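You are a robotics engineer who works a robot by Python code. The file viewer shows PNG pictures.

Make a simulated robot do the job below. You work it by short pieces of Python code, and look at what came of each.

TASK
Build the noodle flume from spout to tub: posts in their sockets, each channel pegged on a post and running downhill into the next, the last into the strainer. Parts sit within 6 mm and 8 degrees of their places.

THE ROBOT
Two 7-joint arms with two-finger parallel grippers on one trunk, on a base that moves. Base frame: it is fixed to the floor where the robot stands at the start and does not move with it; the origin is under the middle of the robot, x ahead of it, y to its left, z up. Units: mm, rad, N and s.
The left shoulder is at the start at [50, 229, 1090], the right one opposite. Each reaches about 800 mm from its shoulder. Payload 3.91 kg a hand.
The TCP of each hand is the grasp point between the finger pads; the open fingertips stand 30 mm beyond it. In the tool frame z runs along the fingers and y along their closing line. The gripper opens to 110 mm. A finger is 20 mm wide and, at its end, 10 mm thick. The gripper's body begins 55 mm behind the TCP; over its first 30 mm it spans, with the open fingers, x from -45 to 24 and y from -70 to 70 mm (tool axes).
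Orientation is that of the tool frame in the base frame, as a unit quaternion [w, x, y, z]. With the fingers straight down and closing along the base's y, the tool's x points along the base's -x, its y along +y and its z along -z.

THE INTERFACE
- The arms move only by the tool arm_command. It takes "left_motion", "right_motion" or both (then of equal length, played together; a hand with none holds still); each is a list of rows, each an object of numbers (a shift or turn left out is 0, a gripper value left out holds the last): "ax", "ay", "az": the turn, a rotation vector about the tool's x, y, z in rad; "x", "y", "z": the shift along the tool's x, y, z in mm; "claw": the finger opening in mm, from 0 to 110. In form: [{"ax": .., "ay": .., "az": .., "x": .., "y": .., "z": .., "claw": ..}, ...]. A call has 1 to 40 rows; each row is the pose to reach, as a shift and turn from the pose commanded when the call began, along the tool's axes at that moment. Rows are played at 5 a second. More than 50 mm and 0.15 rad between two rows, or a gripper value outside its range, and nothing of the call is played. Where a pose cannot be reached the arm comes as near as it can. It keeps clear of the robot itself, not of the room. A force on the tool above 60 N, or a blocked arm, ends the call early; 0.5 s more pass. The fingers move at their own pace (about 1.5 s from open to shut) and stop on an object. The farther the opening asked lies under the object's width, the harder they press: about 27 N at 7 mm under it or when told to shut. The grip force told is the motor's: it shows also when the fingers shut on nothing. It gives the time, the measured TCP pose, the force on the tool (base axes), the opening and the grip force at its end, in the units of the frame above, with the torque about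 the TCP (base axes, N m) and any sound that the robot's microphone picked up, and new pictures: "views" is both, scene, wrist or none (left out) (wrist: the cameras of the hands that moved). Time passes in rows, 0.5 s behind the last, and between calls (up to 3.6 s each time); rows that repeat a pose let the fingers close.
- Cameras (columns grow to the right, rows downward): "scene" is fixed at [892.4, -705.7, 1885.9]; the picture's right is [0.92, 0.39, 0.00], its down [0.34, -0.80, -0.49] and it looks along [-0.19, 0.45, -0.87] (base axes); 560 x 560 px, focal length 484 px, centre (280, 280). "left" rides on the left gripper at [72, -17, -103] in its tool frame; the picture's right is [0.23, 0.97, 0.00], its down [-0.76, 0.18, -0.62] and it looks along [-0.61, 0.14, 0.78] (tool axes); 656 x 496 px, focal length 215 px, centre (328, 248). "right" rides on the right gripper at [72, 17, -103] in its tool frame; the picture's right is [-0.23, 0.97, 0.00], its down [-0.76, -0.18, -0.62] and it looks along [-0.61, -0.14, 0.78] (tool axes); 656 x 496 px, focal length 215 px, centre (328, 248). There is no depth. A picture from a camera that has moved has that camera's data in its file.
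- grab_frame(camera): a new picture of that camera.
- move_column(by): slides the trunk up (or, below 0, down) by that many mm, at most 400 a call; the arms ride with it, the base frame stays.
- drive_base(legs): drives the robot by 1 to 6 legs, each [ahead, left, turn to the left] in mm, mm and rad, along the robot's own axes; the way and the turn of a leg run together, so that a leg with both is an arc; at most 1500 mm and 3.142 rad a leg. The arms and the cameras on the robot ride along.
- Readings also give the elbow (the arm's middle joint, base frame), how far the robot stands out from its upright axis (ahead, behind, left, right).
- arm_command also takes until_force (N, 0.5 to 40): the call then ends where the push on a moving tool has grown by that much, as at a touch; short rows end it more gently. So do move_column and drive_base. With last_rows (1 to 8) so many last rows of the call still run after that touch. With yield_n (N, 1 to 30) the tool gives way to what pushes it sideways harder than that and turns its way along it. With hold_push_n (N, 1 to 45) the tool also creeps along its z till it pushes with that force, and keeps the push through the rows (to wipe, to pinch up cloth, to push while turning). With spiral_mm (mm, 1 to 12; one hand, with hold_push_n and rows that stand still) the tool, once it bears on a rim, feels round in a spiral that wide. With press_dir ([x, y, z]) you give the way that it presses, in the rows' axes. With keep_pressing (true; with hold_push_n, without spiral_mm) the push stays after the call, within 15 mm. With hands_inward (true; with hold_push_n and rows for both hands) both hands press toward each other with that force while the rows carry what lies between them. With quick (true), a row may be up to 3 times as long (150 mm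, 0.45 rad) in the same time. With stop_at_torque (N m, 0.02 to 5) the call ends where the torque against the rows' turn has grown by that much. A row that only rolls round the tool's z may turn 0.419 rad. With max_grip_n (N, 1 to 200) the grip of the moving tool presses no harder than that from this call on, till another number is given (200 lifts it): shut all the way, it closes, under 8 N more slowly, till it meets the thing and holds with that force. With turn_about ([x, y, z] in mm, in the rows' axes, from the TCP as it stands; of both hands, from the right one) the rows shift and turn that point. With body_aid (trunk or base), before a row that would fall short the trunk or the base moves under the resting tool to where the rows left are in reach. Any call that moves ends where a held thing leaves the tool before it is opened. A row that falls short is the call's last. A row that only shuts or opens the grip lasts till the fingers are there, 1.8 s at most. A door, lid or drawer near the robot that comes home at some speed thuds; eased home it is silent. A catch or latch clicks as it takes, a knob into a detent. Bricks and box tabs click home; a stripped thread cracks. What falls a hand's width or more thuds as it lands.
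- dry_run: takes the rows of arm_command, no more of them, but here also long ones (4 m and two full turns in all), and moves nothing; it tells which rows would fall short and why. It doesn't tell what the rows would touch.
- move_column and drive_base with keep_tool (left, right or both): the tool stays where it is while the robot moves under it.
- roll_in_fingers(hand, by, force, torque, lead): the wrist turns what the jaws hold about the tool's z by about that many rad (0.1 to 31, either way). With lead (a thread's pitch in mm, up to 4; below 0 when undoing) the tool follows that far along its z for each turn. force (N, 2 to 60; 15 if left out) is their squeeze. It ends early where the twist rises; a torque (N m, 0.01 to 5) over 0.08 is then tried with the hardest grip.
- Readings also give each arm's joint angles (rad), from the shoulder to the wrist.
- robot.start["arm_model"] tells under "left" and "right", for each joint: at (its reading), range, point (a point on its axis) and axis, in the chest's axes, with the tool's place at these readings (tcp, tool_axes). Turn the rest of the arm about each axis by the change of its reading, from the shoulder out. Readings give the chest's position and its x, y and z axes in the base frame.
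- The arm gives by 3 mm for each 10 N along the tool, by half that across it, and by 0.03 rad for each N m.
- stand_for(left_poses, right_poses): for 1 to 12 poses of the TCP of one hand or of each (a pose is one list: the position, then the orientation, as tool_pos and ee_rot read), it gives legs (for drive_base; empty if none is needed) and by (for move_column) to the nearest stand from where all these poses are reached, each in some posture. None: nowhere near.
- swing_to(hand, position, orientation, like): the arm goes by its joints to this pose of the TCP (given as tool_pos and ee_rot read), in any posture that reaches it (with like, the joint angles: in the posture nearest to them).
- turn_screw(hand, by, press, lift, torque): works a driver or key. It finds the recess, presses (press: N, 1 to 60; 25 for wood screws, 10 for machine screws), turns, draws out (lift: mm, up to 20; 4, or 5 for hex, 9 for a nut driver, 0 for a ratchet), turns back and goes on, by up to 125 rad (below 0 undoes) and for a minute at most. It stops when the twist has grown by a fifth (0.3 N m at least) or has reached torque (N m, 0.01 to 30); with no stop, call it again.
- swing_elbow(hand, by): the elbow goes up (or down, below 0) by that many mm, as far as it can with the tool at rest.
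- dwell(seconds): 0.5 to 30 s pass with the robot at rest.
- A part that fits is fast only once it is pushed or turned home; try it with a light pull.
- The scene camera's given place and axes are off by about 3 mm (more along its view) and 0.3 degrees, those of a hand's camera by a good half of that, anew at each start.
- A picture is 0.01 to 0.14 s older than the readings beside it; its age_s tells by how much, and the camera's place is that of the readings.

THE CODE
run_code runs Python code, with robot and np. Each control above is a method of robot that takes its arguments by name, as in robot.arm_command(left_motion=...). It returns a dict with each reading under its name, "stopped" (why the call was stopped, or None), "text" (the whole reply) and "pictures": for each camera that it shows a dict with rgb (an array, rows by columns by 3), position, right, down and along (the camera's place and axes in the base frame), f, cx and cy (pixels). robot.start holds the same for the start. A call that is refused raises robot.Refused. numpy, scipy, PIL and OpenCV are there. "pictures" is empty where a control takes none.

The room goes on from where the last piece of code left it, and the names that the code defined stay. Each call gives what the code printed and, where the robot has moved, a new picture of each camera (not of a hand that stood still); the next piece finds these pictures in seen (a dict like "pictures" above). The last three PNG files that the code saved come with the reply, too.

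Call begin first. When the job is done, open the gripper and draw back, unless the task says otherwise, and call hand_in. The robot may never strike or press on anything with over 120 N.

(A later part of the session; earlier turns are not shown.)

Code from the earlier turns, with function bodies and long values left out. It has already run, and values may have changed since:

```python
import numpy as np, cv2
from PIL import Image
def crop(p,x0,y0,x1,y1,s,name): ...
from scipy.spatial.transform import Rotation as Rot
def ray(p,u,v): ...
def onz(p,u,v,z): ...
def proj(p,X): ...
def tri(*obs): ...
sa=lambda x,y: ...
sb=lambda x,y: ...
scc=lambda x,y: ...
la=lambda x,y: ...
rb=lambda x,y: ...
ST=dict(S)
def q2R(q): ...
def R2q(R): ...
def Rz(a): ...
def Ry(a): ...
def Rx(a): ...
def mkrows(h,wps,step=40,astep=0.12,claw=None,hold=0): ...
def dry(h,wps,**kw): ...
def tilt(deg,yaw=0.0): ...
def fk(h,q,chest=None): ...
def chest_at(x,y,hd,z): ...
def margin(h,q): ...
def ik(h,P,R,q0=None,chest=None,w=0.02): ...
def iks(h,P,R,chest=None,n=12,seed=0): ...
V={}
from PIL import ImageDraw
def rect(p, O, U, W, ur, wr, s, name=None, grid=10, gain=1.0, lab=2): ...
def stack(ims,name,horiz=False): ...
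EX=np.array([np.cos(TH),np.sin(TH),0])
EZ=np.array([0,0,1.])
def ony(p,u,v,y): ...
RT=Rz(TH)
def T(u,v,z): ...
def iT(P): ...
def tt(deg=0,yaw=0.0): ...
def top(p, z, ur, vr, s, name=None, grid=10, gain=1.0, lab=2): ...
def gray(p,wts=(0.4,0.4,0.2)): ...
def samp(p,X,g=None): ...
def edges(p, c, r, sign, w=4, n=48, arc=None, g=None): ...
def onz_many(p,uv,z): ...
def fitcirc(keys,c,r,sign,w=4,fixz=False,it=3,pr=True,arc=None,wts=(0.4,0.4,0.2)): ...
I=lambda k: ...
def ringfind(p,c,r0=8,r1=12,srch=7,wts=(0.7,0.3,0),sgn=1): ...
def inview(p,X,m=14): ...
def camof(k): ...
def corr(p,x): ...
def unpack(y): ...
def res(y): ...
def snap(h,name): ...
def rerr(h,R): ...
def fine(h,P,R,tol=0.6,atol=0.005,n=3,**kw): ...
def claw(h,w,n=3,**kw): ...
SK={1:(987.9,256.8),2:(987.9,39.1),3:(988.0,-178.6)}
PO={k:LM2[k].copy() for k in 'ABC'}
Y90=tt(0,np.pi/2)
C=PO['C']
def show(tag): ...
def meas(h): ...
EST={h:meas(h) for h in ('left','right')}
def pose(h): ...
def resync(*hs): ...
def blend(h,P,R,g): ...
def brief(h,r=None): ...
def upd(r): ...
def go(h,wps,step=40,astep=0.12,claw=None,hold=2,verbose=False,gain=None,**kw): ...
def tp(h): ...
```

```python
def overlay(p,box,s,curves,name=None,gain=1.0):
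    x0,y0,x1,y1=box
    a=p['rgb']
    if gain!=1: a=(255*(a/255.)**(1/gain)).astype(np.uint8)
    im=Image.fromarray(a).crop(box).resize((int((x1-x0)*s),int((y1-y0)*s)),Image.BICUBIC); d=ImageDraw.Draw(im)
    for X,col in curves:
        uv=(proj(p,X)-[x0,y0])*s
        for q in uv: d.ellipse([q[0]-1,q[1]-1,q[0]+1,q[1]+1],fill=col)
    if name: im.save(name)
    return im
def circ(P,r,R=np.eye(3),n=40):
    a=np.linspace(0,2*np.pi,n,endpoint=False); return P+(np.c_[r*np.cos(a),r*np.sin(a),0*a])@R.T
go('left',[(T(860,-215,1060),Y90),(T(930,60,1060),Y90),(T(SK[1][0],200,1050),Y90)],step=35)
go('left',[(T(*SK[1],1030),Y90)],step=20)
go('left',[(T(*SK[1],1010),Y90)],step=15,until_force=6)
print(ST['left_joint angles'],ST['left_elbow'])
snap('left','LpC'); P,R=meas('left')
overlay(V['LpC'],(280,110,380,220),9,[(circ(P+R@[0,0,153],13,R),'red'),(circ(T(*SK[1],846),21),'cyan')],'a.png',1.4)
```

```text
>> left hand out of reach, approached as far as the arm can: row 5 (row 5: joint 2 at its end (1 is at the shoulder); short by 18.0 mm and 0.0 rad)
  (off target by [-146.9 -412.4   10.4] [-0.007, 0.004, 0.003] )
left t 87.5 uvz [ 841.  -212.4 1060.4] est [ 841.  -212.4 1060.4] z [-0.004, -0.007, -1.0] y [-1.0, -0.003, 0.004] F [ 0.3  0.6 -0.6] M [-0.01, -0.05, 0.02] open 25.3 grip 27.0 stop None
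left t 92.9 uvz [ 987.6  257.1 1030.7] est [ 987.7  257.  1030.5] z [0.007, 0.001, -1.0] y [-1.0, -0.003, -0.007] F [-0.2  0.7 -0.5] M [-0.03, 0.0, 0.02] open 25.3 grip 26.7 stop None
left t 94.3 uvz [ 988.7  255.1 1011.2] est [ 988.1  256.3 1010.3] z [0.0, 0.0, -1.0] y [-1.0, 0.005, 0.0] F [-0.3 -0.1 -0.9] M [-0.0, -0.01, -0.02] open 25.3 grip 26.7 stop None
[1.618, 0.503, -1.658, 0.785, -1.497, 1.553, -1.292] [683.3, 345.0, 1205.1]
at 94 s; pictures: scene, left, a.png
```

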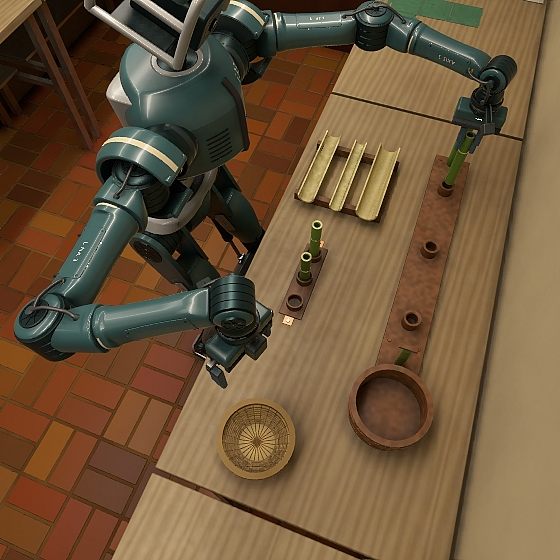

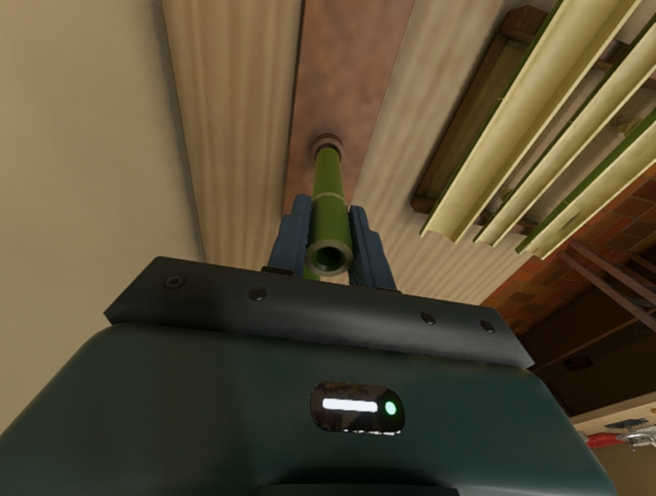

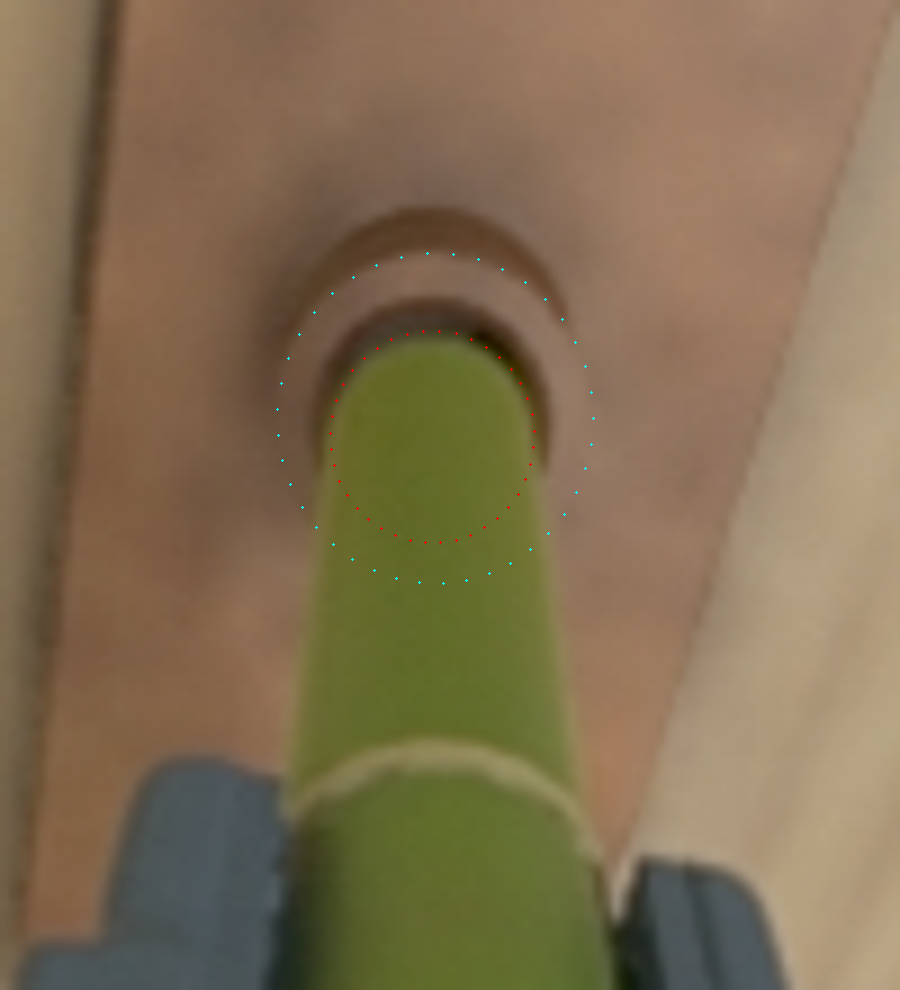

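```python
_go=go
def go(h,wps,**kw):
    r=_go(h,wps,**kw)
    if 'out of reach' in r['text']: raise RuntimeError('fell short')
    if r['stopped'] and 'until_force' not in kw and 'hold_push_n' not in kw: print(r['text']); raise RuntimeError('stopped')
    return r
r=go('left',[(T(SK[1][0]+0.2,SK[1][1],952),Y90)],step=3,until_force=8,verbose=True)
```

```text
time: 98.4
left_tool_pos: [976.2, 293.6, 969.3]
left_ee_rot: [-0.001, 0.72, -0.694, 0.0]
left_ft_force: [-0.8, 0.2, 1.1]
left_moment: [0.07, -0.03, -0.03]
left_opening: 25.3
left_gripper_force: 26.9
left_joint angles: [1.545, 0.503, -1.665, 0.785, -1.513, 1.478, -1.29]
left_elbow: [681.6, 350.2, 1183.9]
right_tool_pos: [715.5, -452.4, 1098.2]
right_ee_rot: [0.001, 0.131, 0.991, 0.0]
right_ft_force: [0.5, 0.6, 0.6]
right_moment: [-0.04, -0.01, 0.0]
right_opening: 109.9
right_gripper_force: 0.1
right_joint angles: [1.51, 1.583, -1.19, 1.99, -1.438, 1.859, -2.417]
right_elbow: [451.1, -559.5, 1200.3]
left joints allow a turn about the tool's z of: [1.571, -4.189]
trunk travel left (down, up): [-414.0, 89.0]
robot x, y, heading: [361.7, -31.7, 0.034]
stands out: [680.0, 295.0, 419.0, 597.0]
chest position: [364.8, -25.6, 1193.0]
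chest axes: [[0.9993, 0.0368, 0.0001], [-0.0368, 0.9993, 0.0], [-0.0001, 0.0, 1.0]]
stopped in row 18 (left hand): the force on the tool changed by as much as was asked; the commanded pose now lies on the row's line, as far along as the tool got
left t 98.4 uvz [986.9 255.3 969.3] est [986.9 255.3 969.3] z [0.001, 0.001, -1.0] y [-1.0, 0.002, -0.001] F [-0.8  0.2  1.1] M [0.07, -0.03, -0.03] open 25.3 grip 26.9 stop stopped in row 18 (left hand): the force on the tool changed by as much as was asked; the commanded pose now lies on the row's line, as far along as the tool got
at 98 s; pictures: scene, left
```

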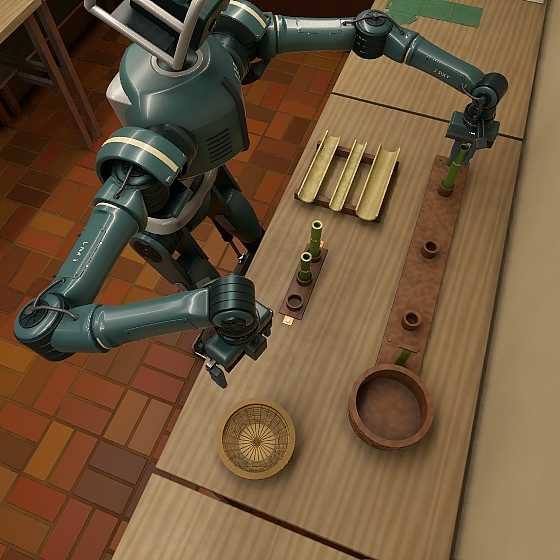

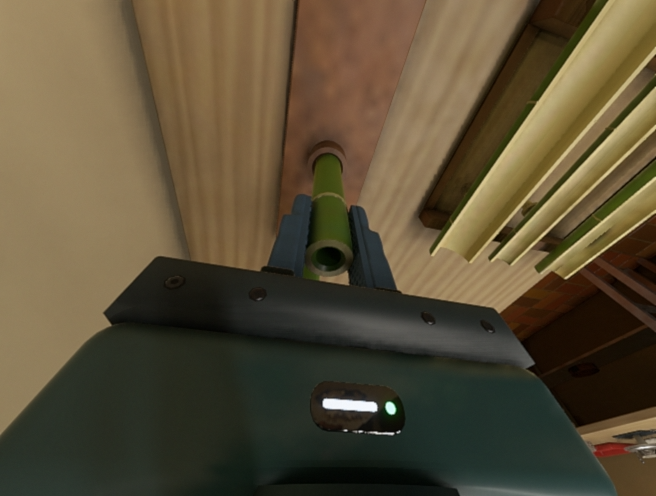

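```python
p=tp('left')
r=go('left',[(T(p[0]+0.3,p[1]+0.3,p[2]-10),Y90)],step=1.5,until_force=14)
upd(robot.dwell(seconds=0.6)); brief('left')
```

```text
left t 100.5 uvz [987.1 255.1 969.3] est [987.1 255.1 969.3] z [0.007, 0.004, -1.0] y [-1.0, -0.001, -0.007] F [-0.2  0.3  3.5] M [0.02, 0.04, 0.0] open 25.3 grip 27.2 stop stopped in row 8 (left hand): the force on the tool changed by as much as was asked; the commanded pose now lies on the row's line, as far along as the tool got
left t 101.1 uvz [987.1 255.2 969.3] est [987.1 255.1 969.3] z [0.007, 0.004, -1.0] y [-1.0, -0.001, -0.007] F [-0.3  0.3  2.5] M [0.0, 0.03, 0.0] open 25.3 grip 27.3 stop None
at 101 s; pictures: scene
```

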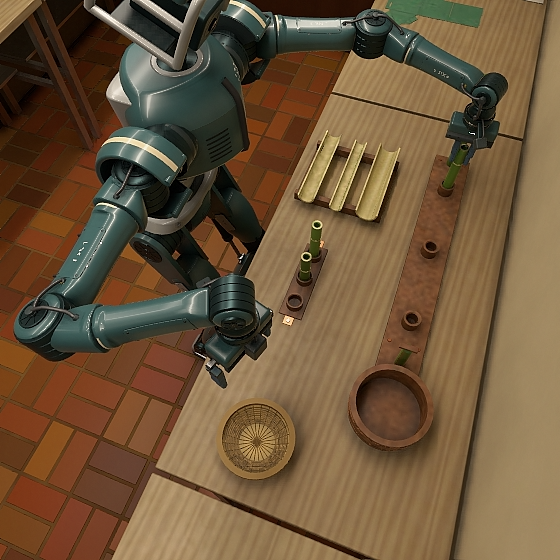

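```python
claw('left',60,4); p=tp('left')
go('left',[(T(p[0],p[1],1040),Y90)],step=15)
snap('left','LdC'); fitcirc(['LdC'],(*SK[1],989.3),8.5,1,w=3,fixz=True,wts=(1,0,0))
A=PO['A']
w=[(T(950,150,1050),Y90),(T(760,0,1050),Y90),(T(A[0],A[1],1030),Y90)]
r=dry('left',w+[(T(A[0],A[1],929),Y90),(T(A[0],A[1],1020),Y90),(T(850,0,1020),Y90),(T(*SK[2],1000),Y90),(T(*SK[2],935),Y90)],step=100)
if 'every row' in r['text']:
    go('left',w)
    go('left',[(T(A[0],A[1],995),Y90)],step=15)
    snap('left','LgA'); fitcirc(['LgA'],A,8.5,1,w=2.5,fixz=True,wts=(1,0,0))
```

```text
left t 103.0 uvz [988.8 255.6 967.4] est [987.1 255.1 969.3] z [0.004, 0.004, -1.0] y [-1.0, 0.002, -0.004] F [-0.   0.2  0.1] M [0.0, 0.02, -0.01] open 60.4 grip 0.0 stop None
left t 104.8 uvz [ 988.4  255.5 1038.1] est [ 987.6  255.2 1039.3] z [0.0, 0.0, -1.0] y [-1.0, 0.002, 0.0] F [0.2 0.1 0.2] M [0.03, -0.0, 0.02] open 60.4 grip 0.0 stop None
fit [990.0, 255.3, 989.3, 8.4] mad 0.03
every row is in reach
left t 108.0 uvz [ 708.2  -72.8 1032.7] est [ 708.2  -73.1 1031.9] z [0.001, 0.001, -1.0] y [-1.0, -0.001, -0.001] F [-0.4 -0.5  0.3] M [0.02, 0.01, -0.05] open 60.4 grip 0.0 stop None
left t 109.0 uvz [709.  -75.2 992. ] est [708.5 -74.2 994.1] z [0.0, 0.0, -1.0] y [-1.0, 0.002, 0.0] F [-0.1 -0.3 -0.9] M [0.02, -0.01, 0.01] open 60.4 grip 0.1 stop None
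fit [709.4, -75.3, 949.4, 8.5] mad 0.07
at 109 s; pictures: scene, left
```

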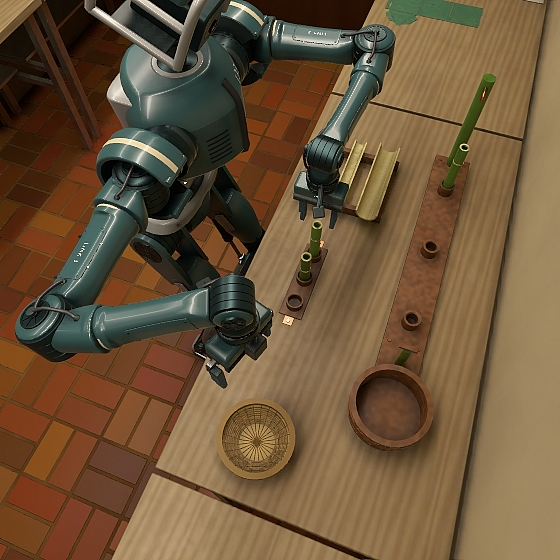

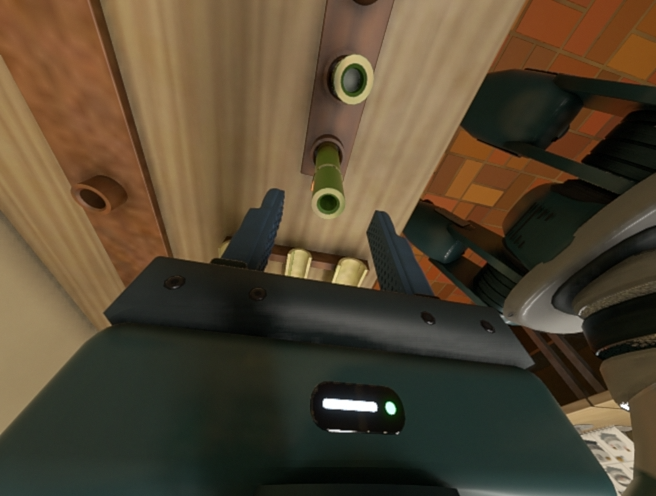

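```python
go('left',[(T(A[0],A[1]-0.2,929),Y90)],step=15,until_force=8)
assert not ST['stopped']
claw('left',34,3); claw('left',15,4)
snap('left','LgA3'); fitcirc(['LgA3'],A,8.5,1,w=2.5,fixz=True,wts=(1,0,0))
go('left',[(T(A[0],A[1],965),Y90)],step=10,until_force=12)
assert not ST['stopped']
go('left',[(T(A[0],A[1],1020),Y90),(T(850,-20,1020),Y90),(T(*SK[2],1010),Y90)],step=30)
go('left',[(T(*SK[2],990),Y90)],step=10)
go('left',[(T(*SK[2],977),Y90)],step=10,until_force=6)
snap('left','LpA'); P,R=meas('left')
overlay(V['LpA'],(280,110,380,220),9,[(circ(P+R@[0,0,122],13,R),'red'),(circ(T(*SK[2],846),21),'cyan')],'a.png',1.4)
```

```text
left t 112.2 uvz [708.5 -71.5 925.8] est [708.4 -73.1 927.9] z [0.0, 0.0, -1.0] y [-1.0, 0.002, 0.0] F [-0.2  0.3 -0.3] M [-0.03, 0.0, 0.03] open 60.4 grip 0.1 stop None
left t 113.4 uvz [708.4 -71.5 925.8] est [708.4 -73.1 927.9] z [0.0, 0.0, -1.0] y [-1.0, 0.002, 0.0] F [0.  0.2 0.1] M [-0.01, 0.01, -0.01] open 34.4 grip 0.0 stop None
left t 114.6 uvz [708.4 -71.5 925.8] est [708.4 -73.1 927.9] z [0.0, 0.0, -1.0] y [-1.0, 0.002, 0.0] F [-0.2  0.1  0. ] M [-0.01, 0.01, 0.03] open 25.4 grip 27.1 stop None
fit [709.6, -72.6, 949.4, 8.7] mad 0.09
left t 116.6 uvz [708.5 -73.5 965.3] est [708.4 -73.7 965.1] z [0.0, 0.0, -1.0] y [-1.0, 0.002, 0.0] F [-0.3 -0.1 -0.2] M [-0.02, 0.01, 0.01] open 25.4 grip 27.0 stop None
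left t 119.9 uvz [ 988.9   38.7 1008. ] est [ 988.6   38.8 1008.6] z [0.0, 0.0, -1.0] y [-1.0, 0.002, 0.0] F [ 0.8  0.4 -0.2] M [-0.04, 0.0, 0.0] open 25.4 grip 27.1 stop None
left t 120.8 uvz [989.8  39.1 989.7] est [988.4  39.1 989.9] z [0.001, 0.001, -1.0] y [-1.0, 0.002, -0.001] F [ 0.2  0.2 -0.2] M [-0.02, 0.01, 0.0] open 25.4 grip 27.1 stop None
left t 121.9 uvz [989.2  38.4 976.5] est [988.3  38.9 976.9] z [0.0, 0.0, -1.0] y [-1.0, 0.002, 0.0] F [ 0.  -0.5 -0.5] M [0.0, 0.01, 0.01] open 25.4 grip 26.9 stop None
at 122 s; pictures: scene, left, a.png
```

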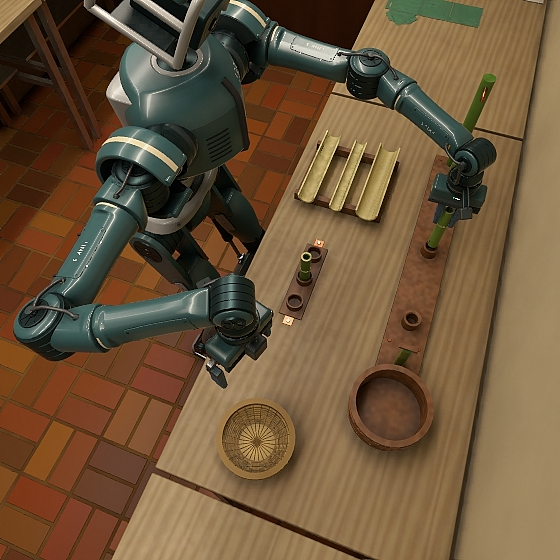

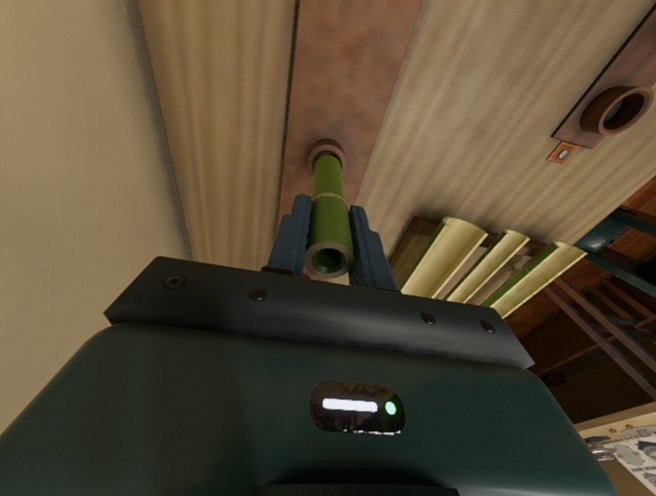

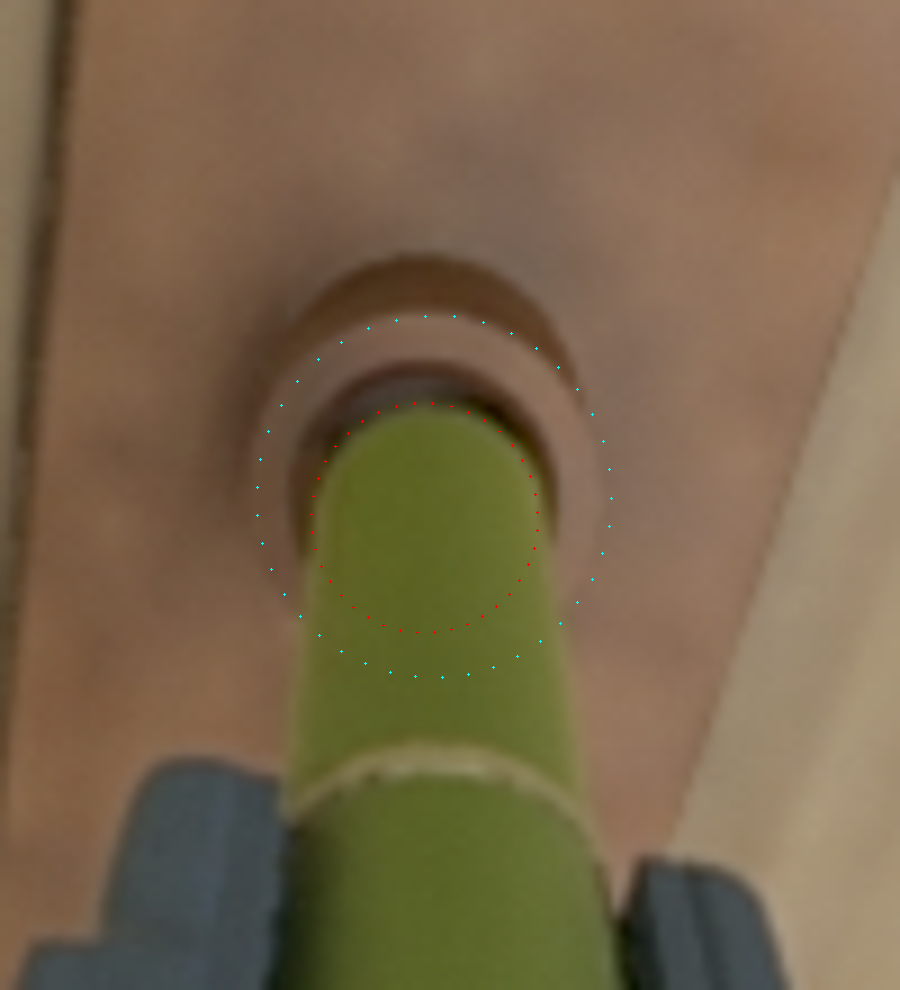

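```python
r=go('left',[(T(SK[2][0]+0.5,SK[2][1],925),Y90)],step=3,until_force=10)
```

```text
left t 126.0 uvz [988.5  39.4 933.8] est [988.5  39.4 933.8] z [0.001, 0.001, -1.0] y [-1.0, 0.002, -0.001] F [0.8 0.4 3.7] M [0.02, -0.04, -0.02] open 25.4 grip 26.9 stop stopped in row 18 (left hand): the force on the tool changed by as much as was asked; the commanded pose now lies on the row's line, as far along as the tool got
at 126 s; pictures: scene, left
```

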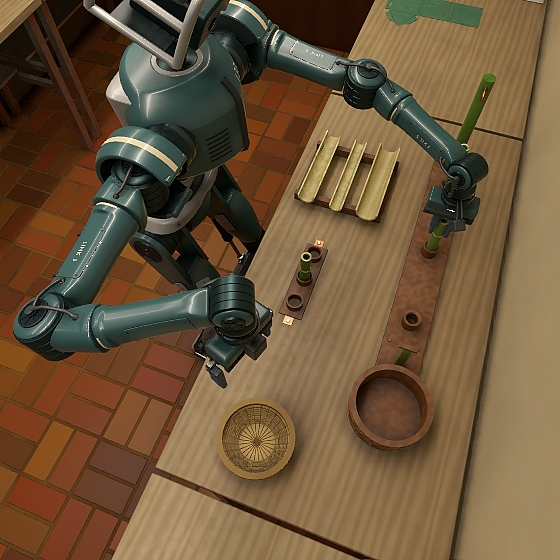

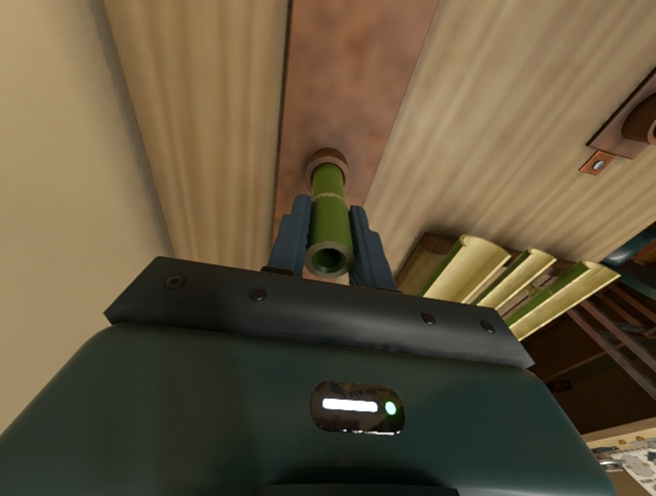

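```python
claw('left',60,4); p=tp('left')
go('left',[(T(p[0],p[1],1015),Y90)],step=15)
snap('left','LdA'); fitcirc(['LdA'],(*SK[2],957),8.5,1,w=3,fixz=True,wts=(1,0,0))
go('left',[(T(900,80,1080),Y90),(T(740,230,1100),Y90)])
B=PO['B']; YM=tt(0,-np.pi/2)
w=[(T(B[0],-300,1080),tt(0,-1.0)),(T(B[0],B[1],1010),YM)]
r=dry('right',w+[(T(B[0],B[1],898),YM),(T(B[0],B[1],990),YM),(T(*SK[3],990),YM),(T(*SK[3],900),YM)],step=100,astep=0.4)
if 'every row' in r['text']:
    go('right',w,claw=62)
    go('right',[(T(B[0],B[1],965),YM)],step=15)
    snap('right','RgB'); fitcirc(['RgB'],B,8.5,1,w=2.5,fixz=True,wts=(1,0,0))
```

```text
left t 127.5 uvz [987.4  39.4 934.5] est [988.5  39.4 933.8] z [-0.007, -0.004, -1.0] y [-1.0, 0.002, 0.007] F [ 0.2 -0.2  0.4] M [-0.01, -0.01, 0.01] open 60.3 grip 0.1 stop None
left t 129.1 uvz [ 988.7   37.8 1015.4] est [ 988.6   38.8 1015.1] z [-0.007, -0.001, -1.0] y [-1.0, -0.009, 0.007] F [-0.2  0.3  0.4] M [0.0, 0.01, 0.02] open 60.3 grip 0.1 stop None
fit [988.5, 37.5, 957.0, 8.5] mad 0.01
left t 131.5 uvz [ 737.7  229.8 1100.2] est [ 738.4  229.9 1100.1] z [-0.0, -0.003, -1.0] y [-1.0, 0.002, 0.0] F [-0.5  0.4  0.2] M [-0.02, 0.0, -0.03] open 60.3 grip 0.1 stop None
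every row is in reach
right t 134.3 uvz [ 705.8 -151.  1010.4] est [ 706.6 -150.3 1010.3] z [0.001, -0.004, -1.0] y [1.0, 0.003, 0.001] F [-0.3  0.2 -0.5] M [-0.02, -0.02, 0.0] open 62.0 grip 0.0 stop None
right t 135.5 uvz [ 709.3 -146.6  964.7] est [ 708.7 -148.   964.9] z [-0.004, 0.004, -1.0] y [1.0, 0.003, -0.004] F [ 0.1 -0.  -0.1] M [-0.02, -0.01, -0.01] open 62.0 grip 0.0 stop None
fit [708.4, -149.2, 918.1, 8.6] mad 0.01
at 136 s; pictures: scene, right, left
```

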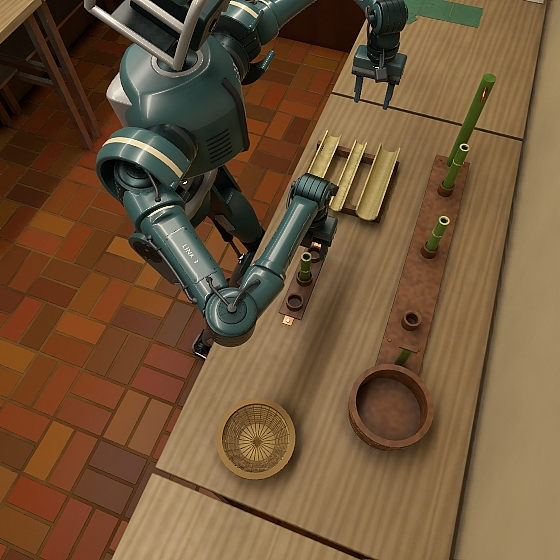

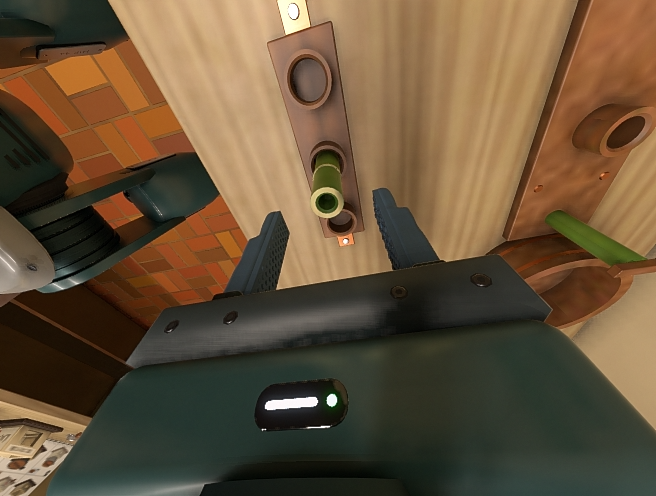

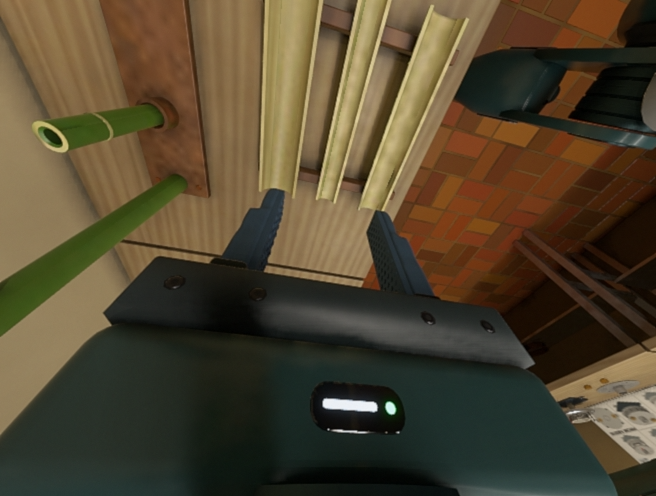

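```python
go('right',[(T(B[0],B[1]-0.5,898),YM)],step=15,until_force=8)
assert not ST['stopped']
claw('right',34,3); claw('right',15,4)
snap('right','RgB3'); fitcirc(['RgB3'],B,8.5,1,w=2.5,fixz=True,wts=(1,0,0))
go('right',[(T(B[0],B[1],935),YM)],step=10,until_force=12)
assert not ST['stopped']
go('right',[(T(B[0],B[1],990),YM),(T(*SK[3],985),YM)],step=30)
go('right',[(T(*SK[3],960),YM)],step=10)
go('right',[(T(*SK[3],946),YM)],step=10,until_force=6)
snap('right','RpB'); P,R=meas('right')
overlay(V['RpB'],(280,115,380,225),9,[(circ(P+R@[0,0,91],13,R),'red'),(circ(T(*SK[3],846),21),'cyan')],'a.png',1.4)
```

```text
right t 138.8 uvz [ 710.  -148.1  897.7] est [ 708.9 -148.8  897.9] z [-0.004, 0.004, -1.0] y [1.0, 0.003, -0.004] F [ 0.4  0.4 -0.5] M [-0.02, 0.01, -0.02] open 62.0 grip 0.0 stop None
right t 139.9 uvz [ 709.9 -148.   897.7] est [ 708.9 -148.8  897.9] z [-0.001, -0.001, -1.0] y [1.0, -0.002, -0.001] F [ 0.1 -0.1 -0.2] M [0.02, -0.02, -0.01] open 33.9 grip 0.1 stop None
right t 141.2 uvz [ 709.9 -148.   897.6] est [ 708.9 -148.8  897.9] z [-0.001, -0.001, -1.0] y [1.0, -0.002, -0.001] F [-0.1  0.   0.1] M [-0.01, -0.02, 0.0] open 25.1 grip 27.7 stop None
fit [707.9, -147.0, 918.1, 8.7] mad 0.05
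right t 143.2 uvz [ 710.2 -148.5  934.2] est [ 708.9 -148.6  934.8] z [-0.001, -0.001, -1.0] y [1.0, -0.002, -0.001] F [-0.4 -0.1 -0.1] M [-0.0, -0.02, -0.02] open 25.1 grip 26.9 stop None
right t 146.2 uvz [ 988.1 -179.1  984.4] est [ 988.  -178.9  984.6] z [-0.001, -0.001, -1.0] y [1.0, -0.002, -0.001] F [ 0.3  0.  -0.8] M [0.02, -0.02, -0.01] open 25.1 grip 26.9 stop None
right t 147.3 uvz [ 987.3 -178.9  960.9] est [ 987.8 -178.7  960.3] z [-0.001, -0.001, -1.0] y [1.0, -0.002, -0.001] F [ 0.4 -0.2 -0.2] M [0.03, -0.01, 0.0] open 25.1 grip 26.8 stop None
right t 148.4 uvz [ 988.2 -179.3  946.1] est [ 988.  -178.8  946. ] z [-0.001, -0.001, -1.0] y [1.0, -0.002, -0.001] F [ 0.1  0.2 -0.3] M [-0.0, -0.02, 0.0] open 25.1 grip 27.3 stop None
at 148 s; pictures: scene, right, a.png
```

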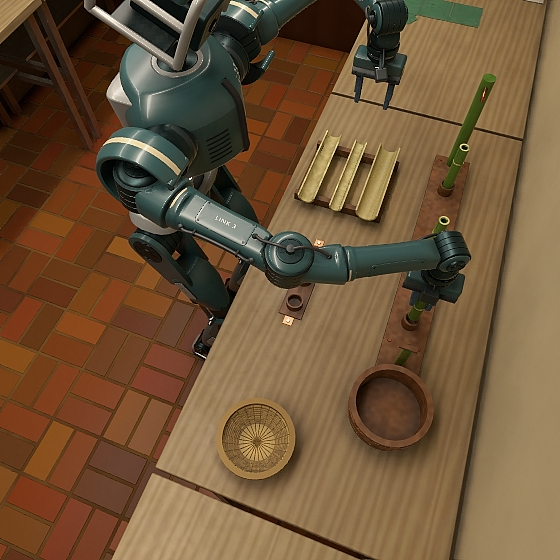

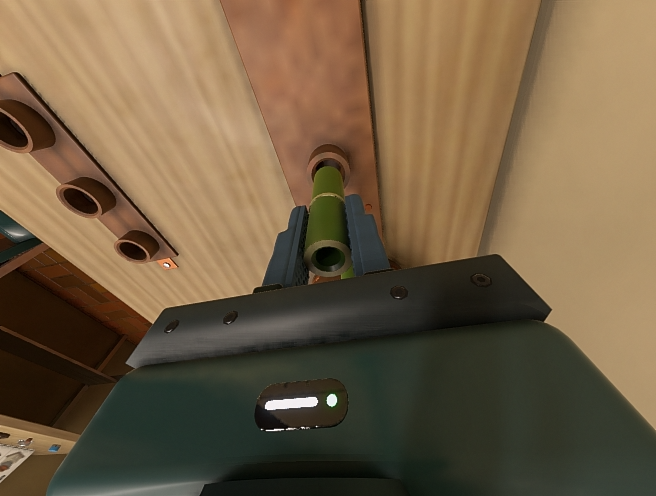

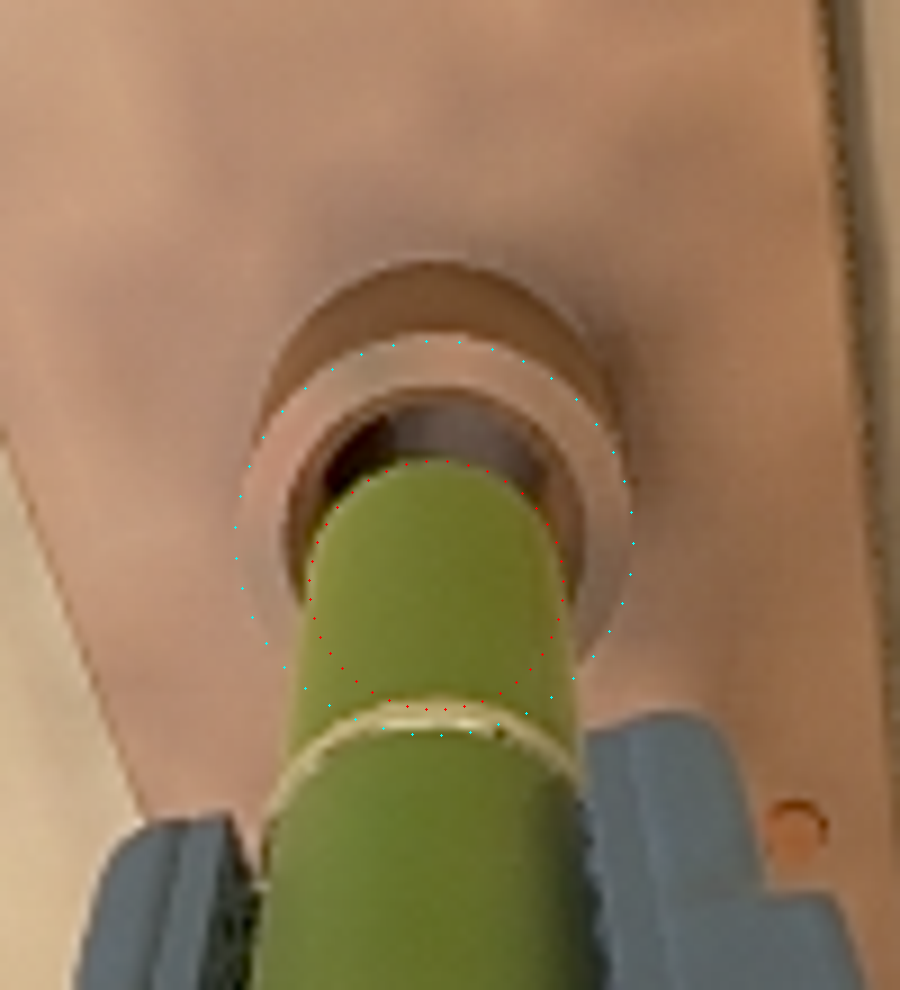

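```python
r=go('right',[(T(SK[3][0],SK[3][1]+0.7,894),YM)],step=3,until_force=10)
p=tp('right')
if ST['stopped'] and p[2]<909:
    claw('right',60,4)
    go('right',[(T(p[0],p[1],985),YM)],step=15)
    snap('right','RdB'); fitcirc(['RdB'],(*SK[3],926),8.5,1,w=3,fixz=True,wts=(1,0,0))
```

```text
right t 152.5 uvz [ 987.1 -177.1  905.9] est [ 987.1 -177.1  905.9] z [0.0, 0.0, -1.0] y [1.0, 0.001, 0.0] F [-0.3  0.7  3.2] M [0.07, 0.03, -0.03] open 25.1 grip 26.8 stop stopped in row 18 (right hand): the force on the tool changed by as much as was asked; the commanded pose now lies on the row's line, as far along as the tool got
right t 153.8 uvz [ 988.5 -179.   903.7] est [ 987.1 -177.1  905.9] z [0.001, 0.001, -1.0] y [1.0, -0.002, 0.001] F [0.1 0.2 0.2] M [-0.02, -0.01, -0.02] open 60.2 grip 0.1 stop None
right t 155.5 uvz [ 988.  -178.2  983.5] est [ 987.5 -177.5  984.4] z [0.0, 0.0, -1.0] y [1.0, -0.002, 0.0] F [-0.   0.2  0.1] M [-0.01, 0.03, 0.01] open 60.2 grip 0.1 stop None
fit [987.3, -178.3, 926.0, 8.7] mad 0.09
at 156 s; pictures: scene, right
```

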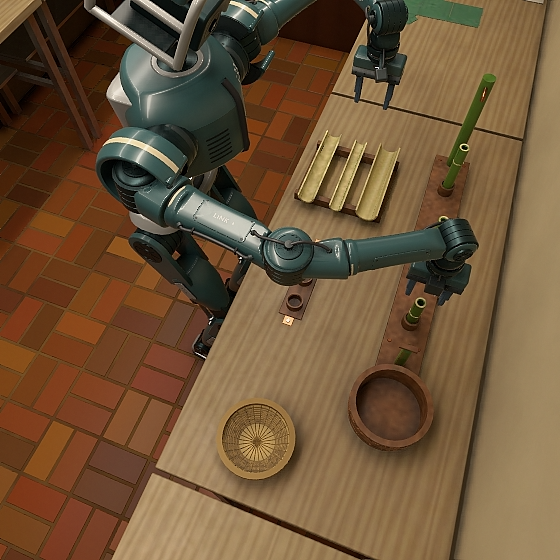

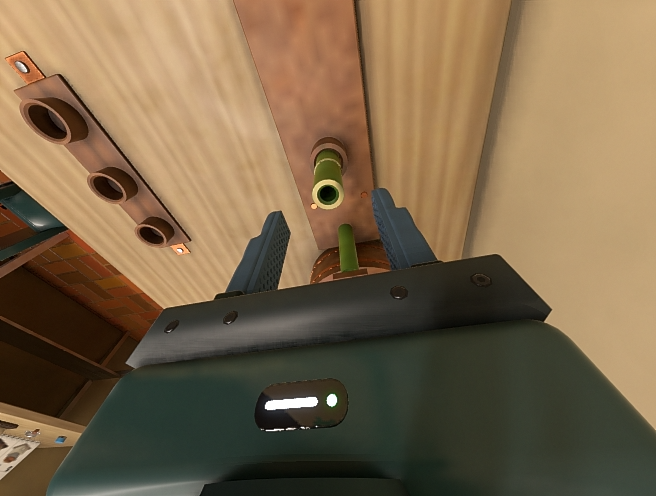

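```python
w=[(T(880,-250,1030),tt(0,-1.3)),(T(760,-380,1000),tt(30,-1.3)),(T(750,-410,900),tt(55,-1.4))]
r=dry('right',w)
if 'every row' in r['text']:
    go('right',w,claw=110); snap('right','Rs1'); print(ST['right_joint angles'])
    rect(V['Rs1'],T(0,-563,0),EX,EZ,(640,850),(785,885),5.5,'a.png')
```

```text
every row is in reach
right t 158.9 uvz [ 748.8 -410.6  898.9] est [ 749.1 -410.4  899.2] z [0.141, -0.808, -0.573] y [0.985, 0.171, 0.002] F [ 0.  -0.3 -0.3] M [0.0, 0.01, -0.03] open 109.5 grip 0.1 stop None
[1.424, 0.885, -2.049, 2.007, -2.384, 1.95, -0.48]
at 159 s; pictures: scene, right, a.png
```

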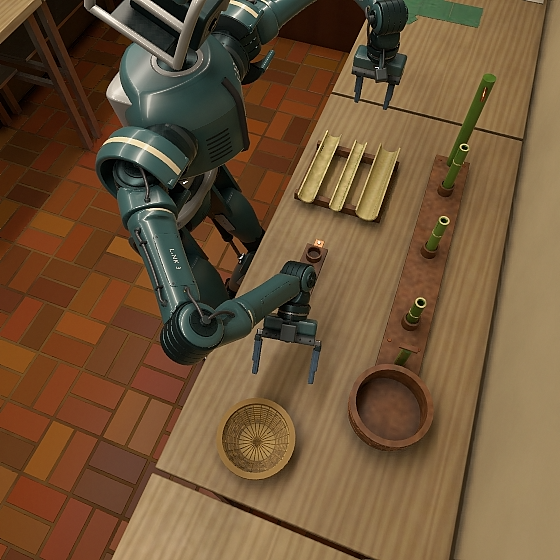

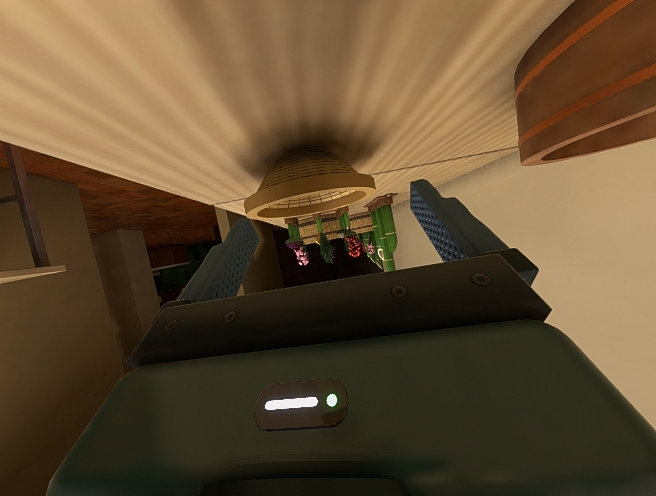

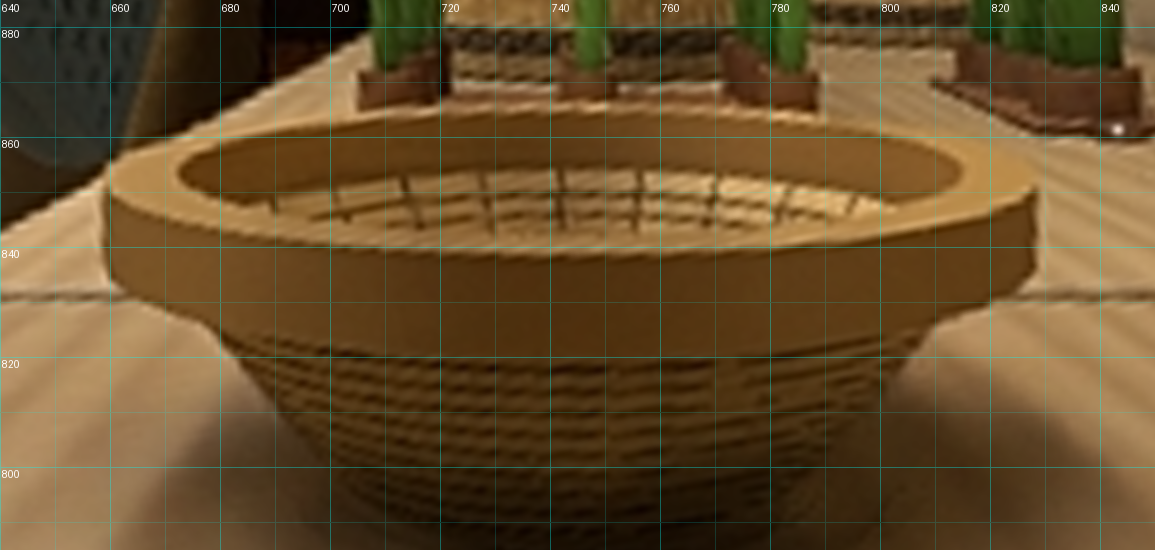

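```python
w=[(T(745,-420,950),tt(40,-1.4)),(T(690,-540,960),tt(0,-1.57)),(T(668.5,-563,930),YM)]
r=dry('right',w+[(T(668.5,-563,872),YM),(T(668.5,-563,990),YM),(T(912.5,-403,990),YM),(T(912.5,-403,903),YM)],step=60)
if 'every row' in r['text']:
    go('right',w,claw=44); snap('right','Rs2'); print(ST['right_joint angles'])
    fitcirc(['Rs2','R1','R2','R8'],(744,-563,854.5),70,1,w=4)
    a=top(V['Rs2'],854.5,(645,845),(-660,-465),3);b=top(V['R2'],854.5,(645,845),(-660,-465),3)
    stack([a,b],'a.png',True)
```

```text
every row is in reach
right t 161.6 uvz [ 666.1 -563.6  930.5] est [ 667.3 -563.3  930.3] z [-0.0, -0.003, -1.0] y [1.0, 0.006, -0.0] F [-0.   0.  -0.2] M [-0.01, -0.02, 0.0] open 44.3 grip 0.0 stop None
[1.599, 1.758, -1.82, 1.869, -1.644, 1.361, -1.456]
fit [742.2, -563.0, 859.7, 69.0] mad 0.39
    Rs2 [-0.9  0.6 -0.6]
    R1 [-0.2  0.2 -0. ]
    R2 [ 1.  -0.3 -0.5]
    R8 [ 0.1 -0.2  0.1]
at 162 s; pictures: scene, right, a.png
```

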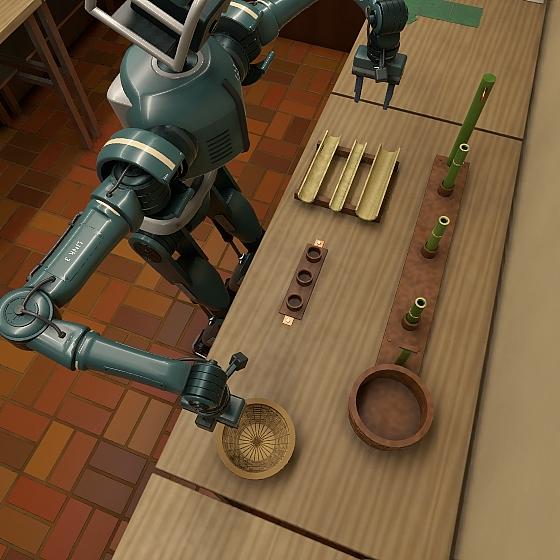

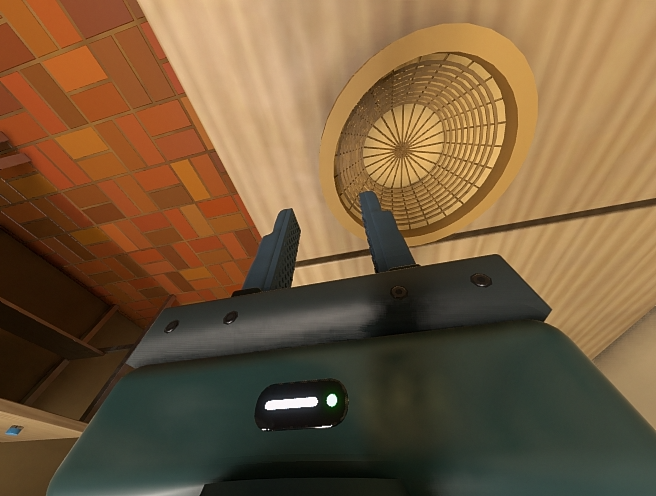

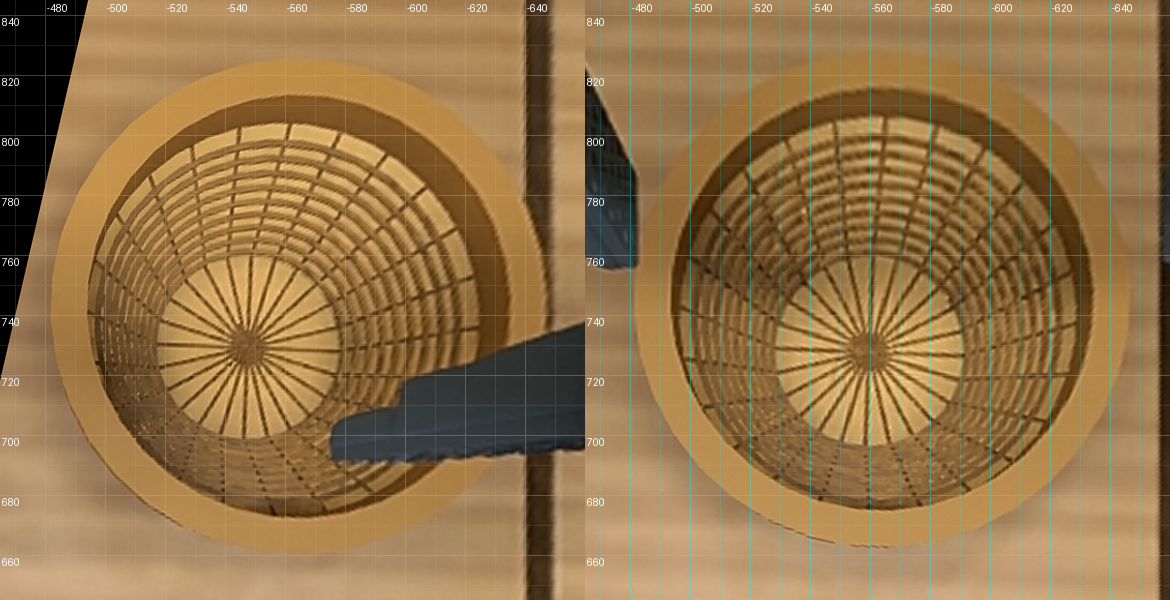

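```python
go('right',[(T(667.6,-563.3,874),YM)],step=10,until_force=3)
assert not ST['stopped']
claw('right',22,3); claw('right',0,5)
snap('right','Rs3')
go('right',[(T(667.6,-563.3,910),YM)],step=6)
snap('right','Rs4')
P,R=meas('right'); z=P[2]-874+856; print(z)
fitcirc(['Rs3'],(743.3,-563.3,856),70,1,w=4,fixz=True)
fitcirc(['Rs4'],(743.3,-563.3,z),70,1,w=4,fixz=True)
stack([I('Rs3'),I('Rs4')],'a.png',True)
```

```text
right t 164.4 uvz [ 670.3 -562.9  873.3] est [ 668.5 -563.2  873.8] z [-0.004, 0.004, -1.0] y [1.0, -0.002, -0.004] F [-0.   0.1  0.1] M [-0.01, 0.05, 0.03] open 44.3 grip 0.0 stop None
right t 165.6 uvz [ 670.3 -562.9  873.4] est [ 668.5 -563.2  873.8] z [-0.004, 0.004, -1.0] y [1.0, -0.002, -0.004] F [-0.  -0.2 -0. ] M [-0.0, -0.01, 0.02] open 22.4 grip 0.0 stop None
right t 167.2 uvz [ 670.3 -562.9  873.4] est [ 668.5 -563.2  873.8] z [-0.004, 0.004, -1.0] y [1.0, -0.002, -0.004] F [-0.1  0.1  0.1] M [0.0, 0.0, 0.0] open 0.0 grip 19.3 stop None
right t 169.1 uvz [ 670.7 -562.6  909. ] est [ 668.5 -563.1  909.7] z [-0.004, 0.004, -1.0] y [1.0, -0.002, -0.004] F [ 0.3 -0.1 -0.3] M [0.0, 0.0, 0.01] open 0.0 grip 19.2 stop None
891.0
fit [741.1, -563.4, 856.0, 68.1] mad 0.59
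fit [740.9, -564.0, 891.0, 68.9] mad 0.56
at 169 s; pictures: scene, right, a.png
```

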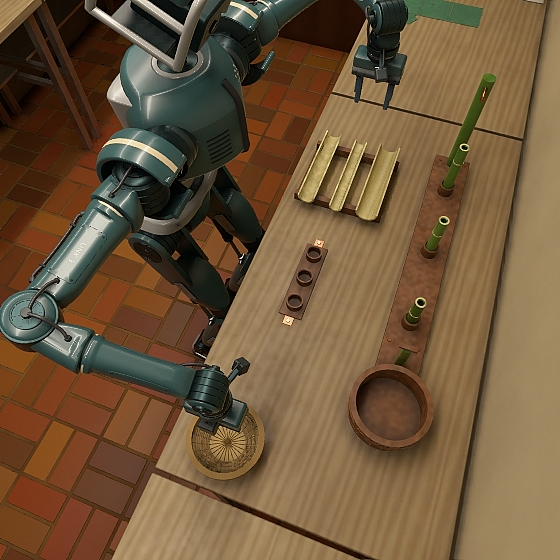

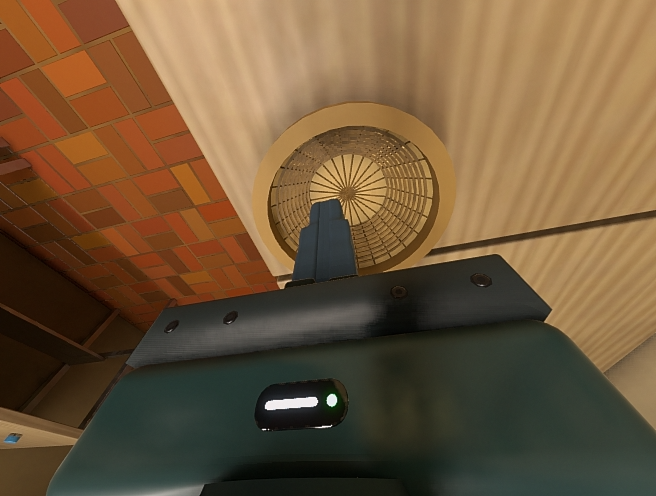

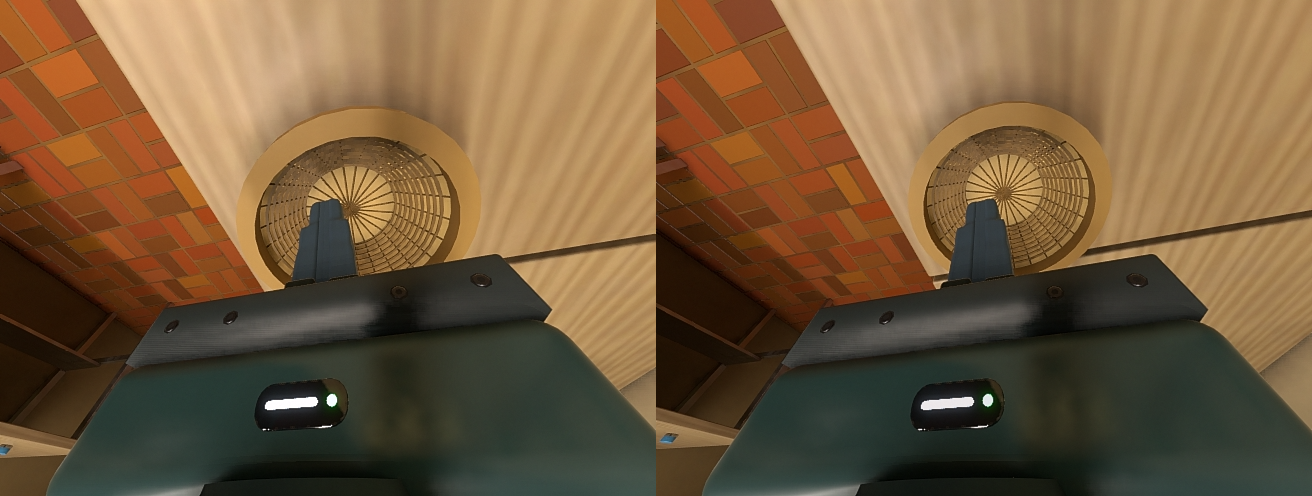

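```python
go('right',[(T(667.6,-563.3,960),YM)],step=15,claw=110,hold=6)
snap('right','Rs5'); snap('scene','sc1')
a=top(V['Rs5'],857,(570,790),(-690,-470),2.7);b=top(V['Rs4'],857,(570,790),(-690,-470),2.7)
stack([a,b],'a.png',True)
a=top(V['Rs3'],857,(570,790),(-690,-470),2.7);b=top(V['sc1'],857,(570,790),(-690,-470),2.7)
stack([a,b],'b.png',True)
crop(V['Rs3'],230,90,490,300,4,'c.png')
```

```text
right t 171.2 uvz [ 669.3 -564.3  958.6] est [ 668.2 -563.6  959.5] z [0.004, -0.004, -1.0] y [1.0, -0.005, 0.004] F [-0.  -0.1  0. ] M [-0.01, 0.0, -0.01] open 110.2 grip 0.0 stop None
at 171 s; pictures: scene, right, a.png, b.png, c.png
```

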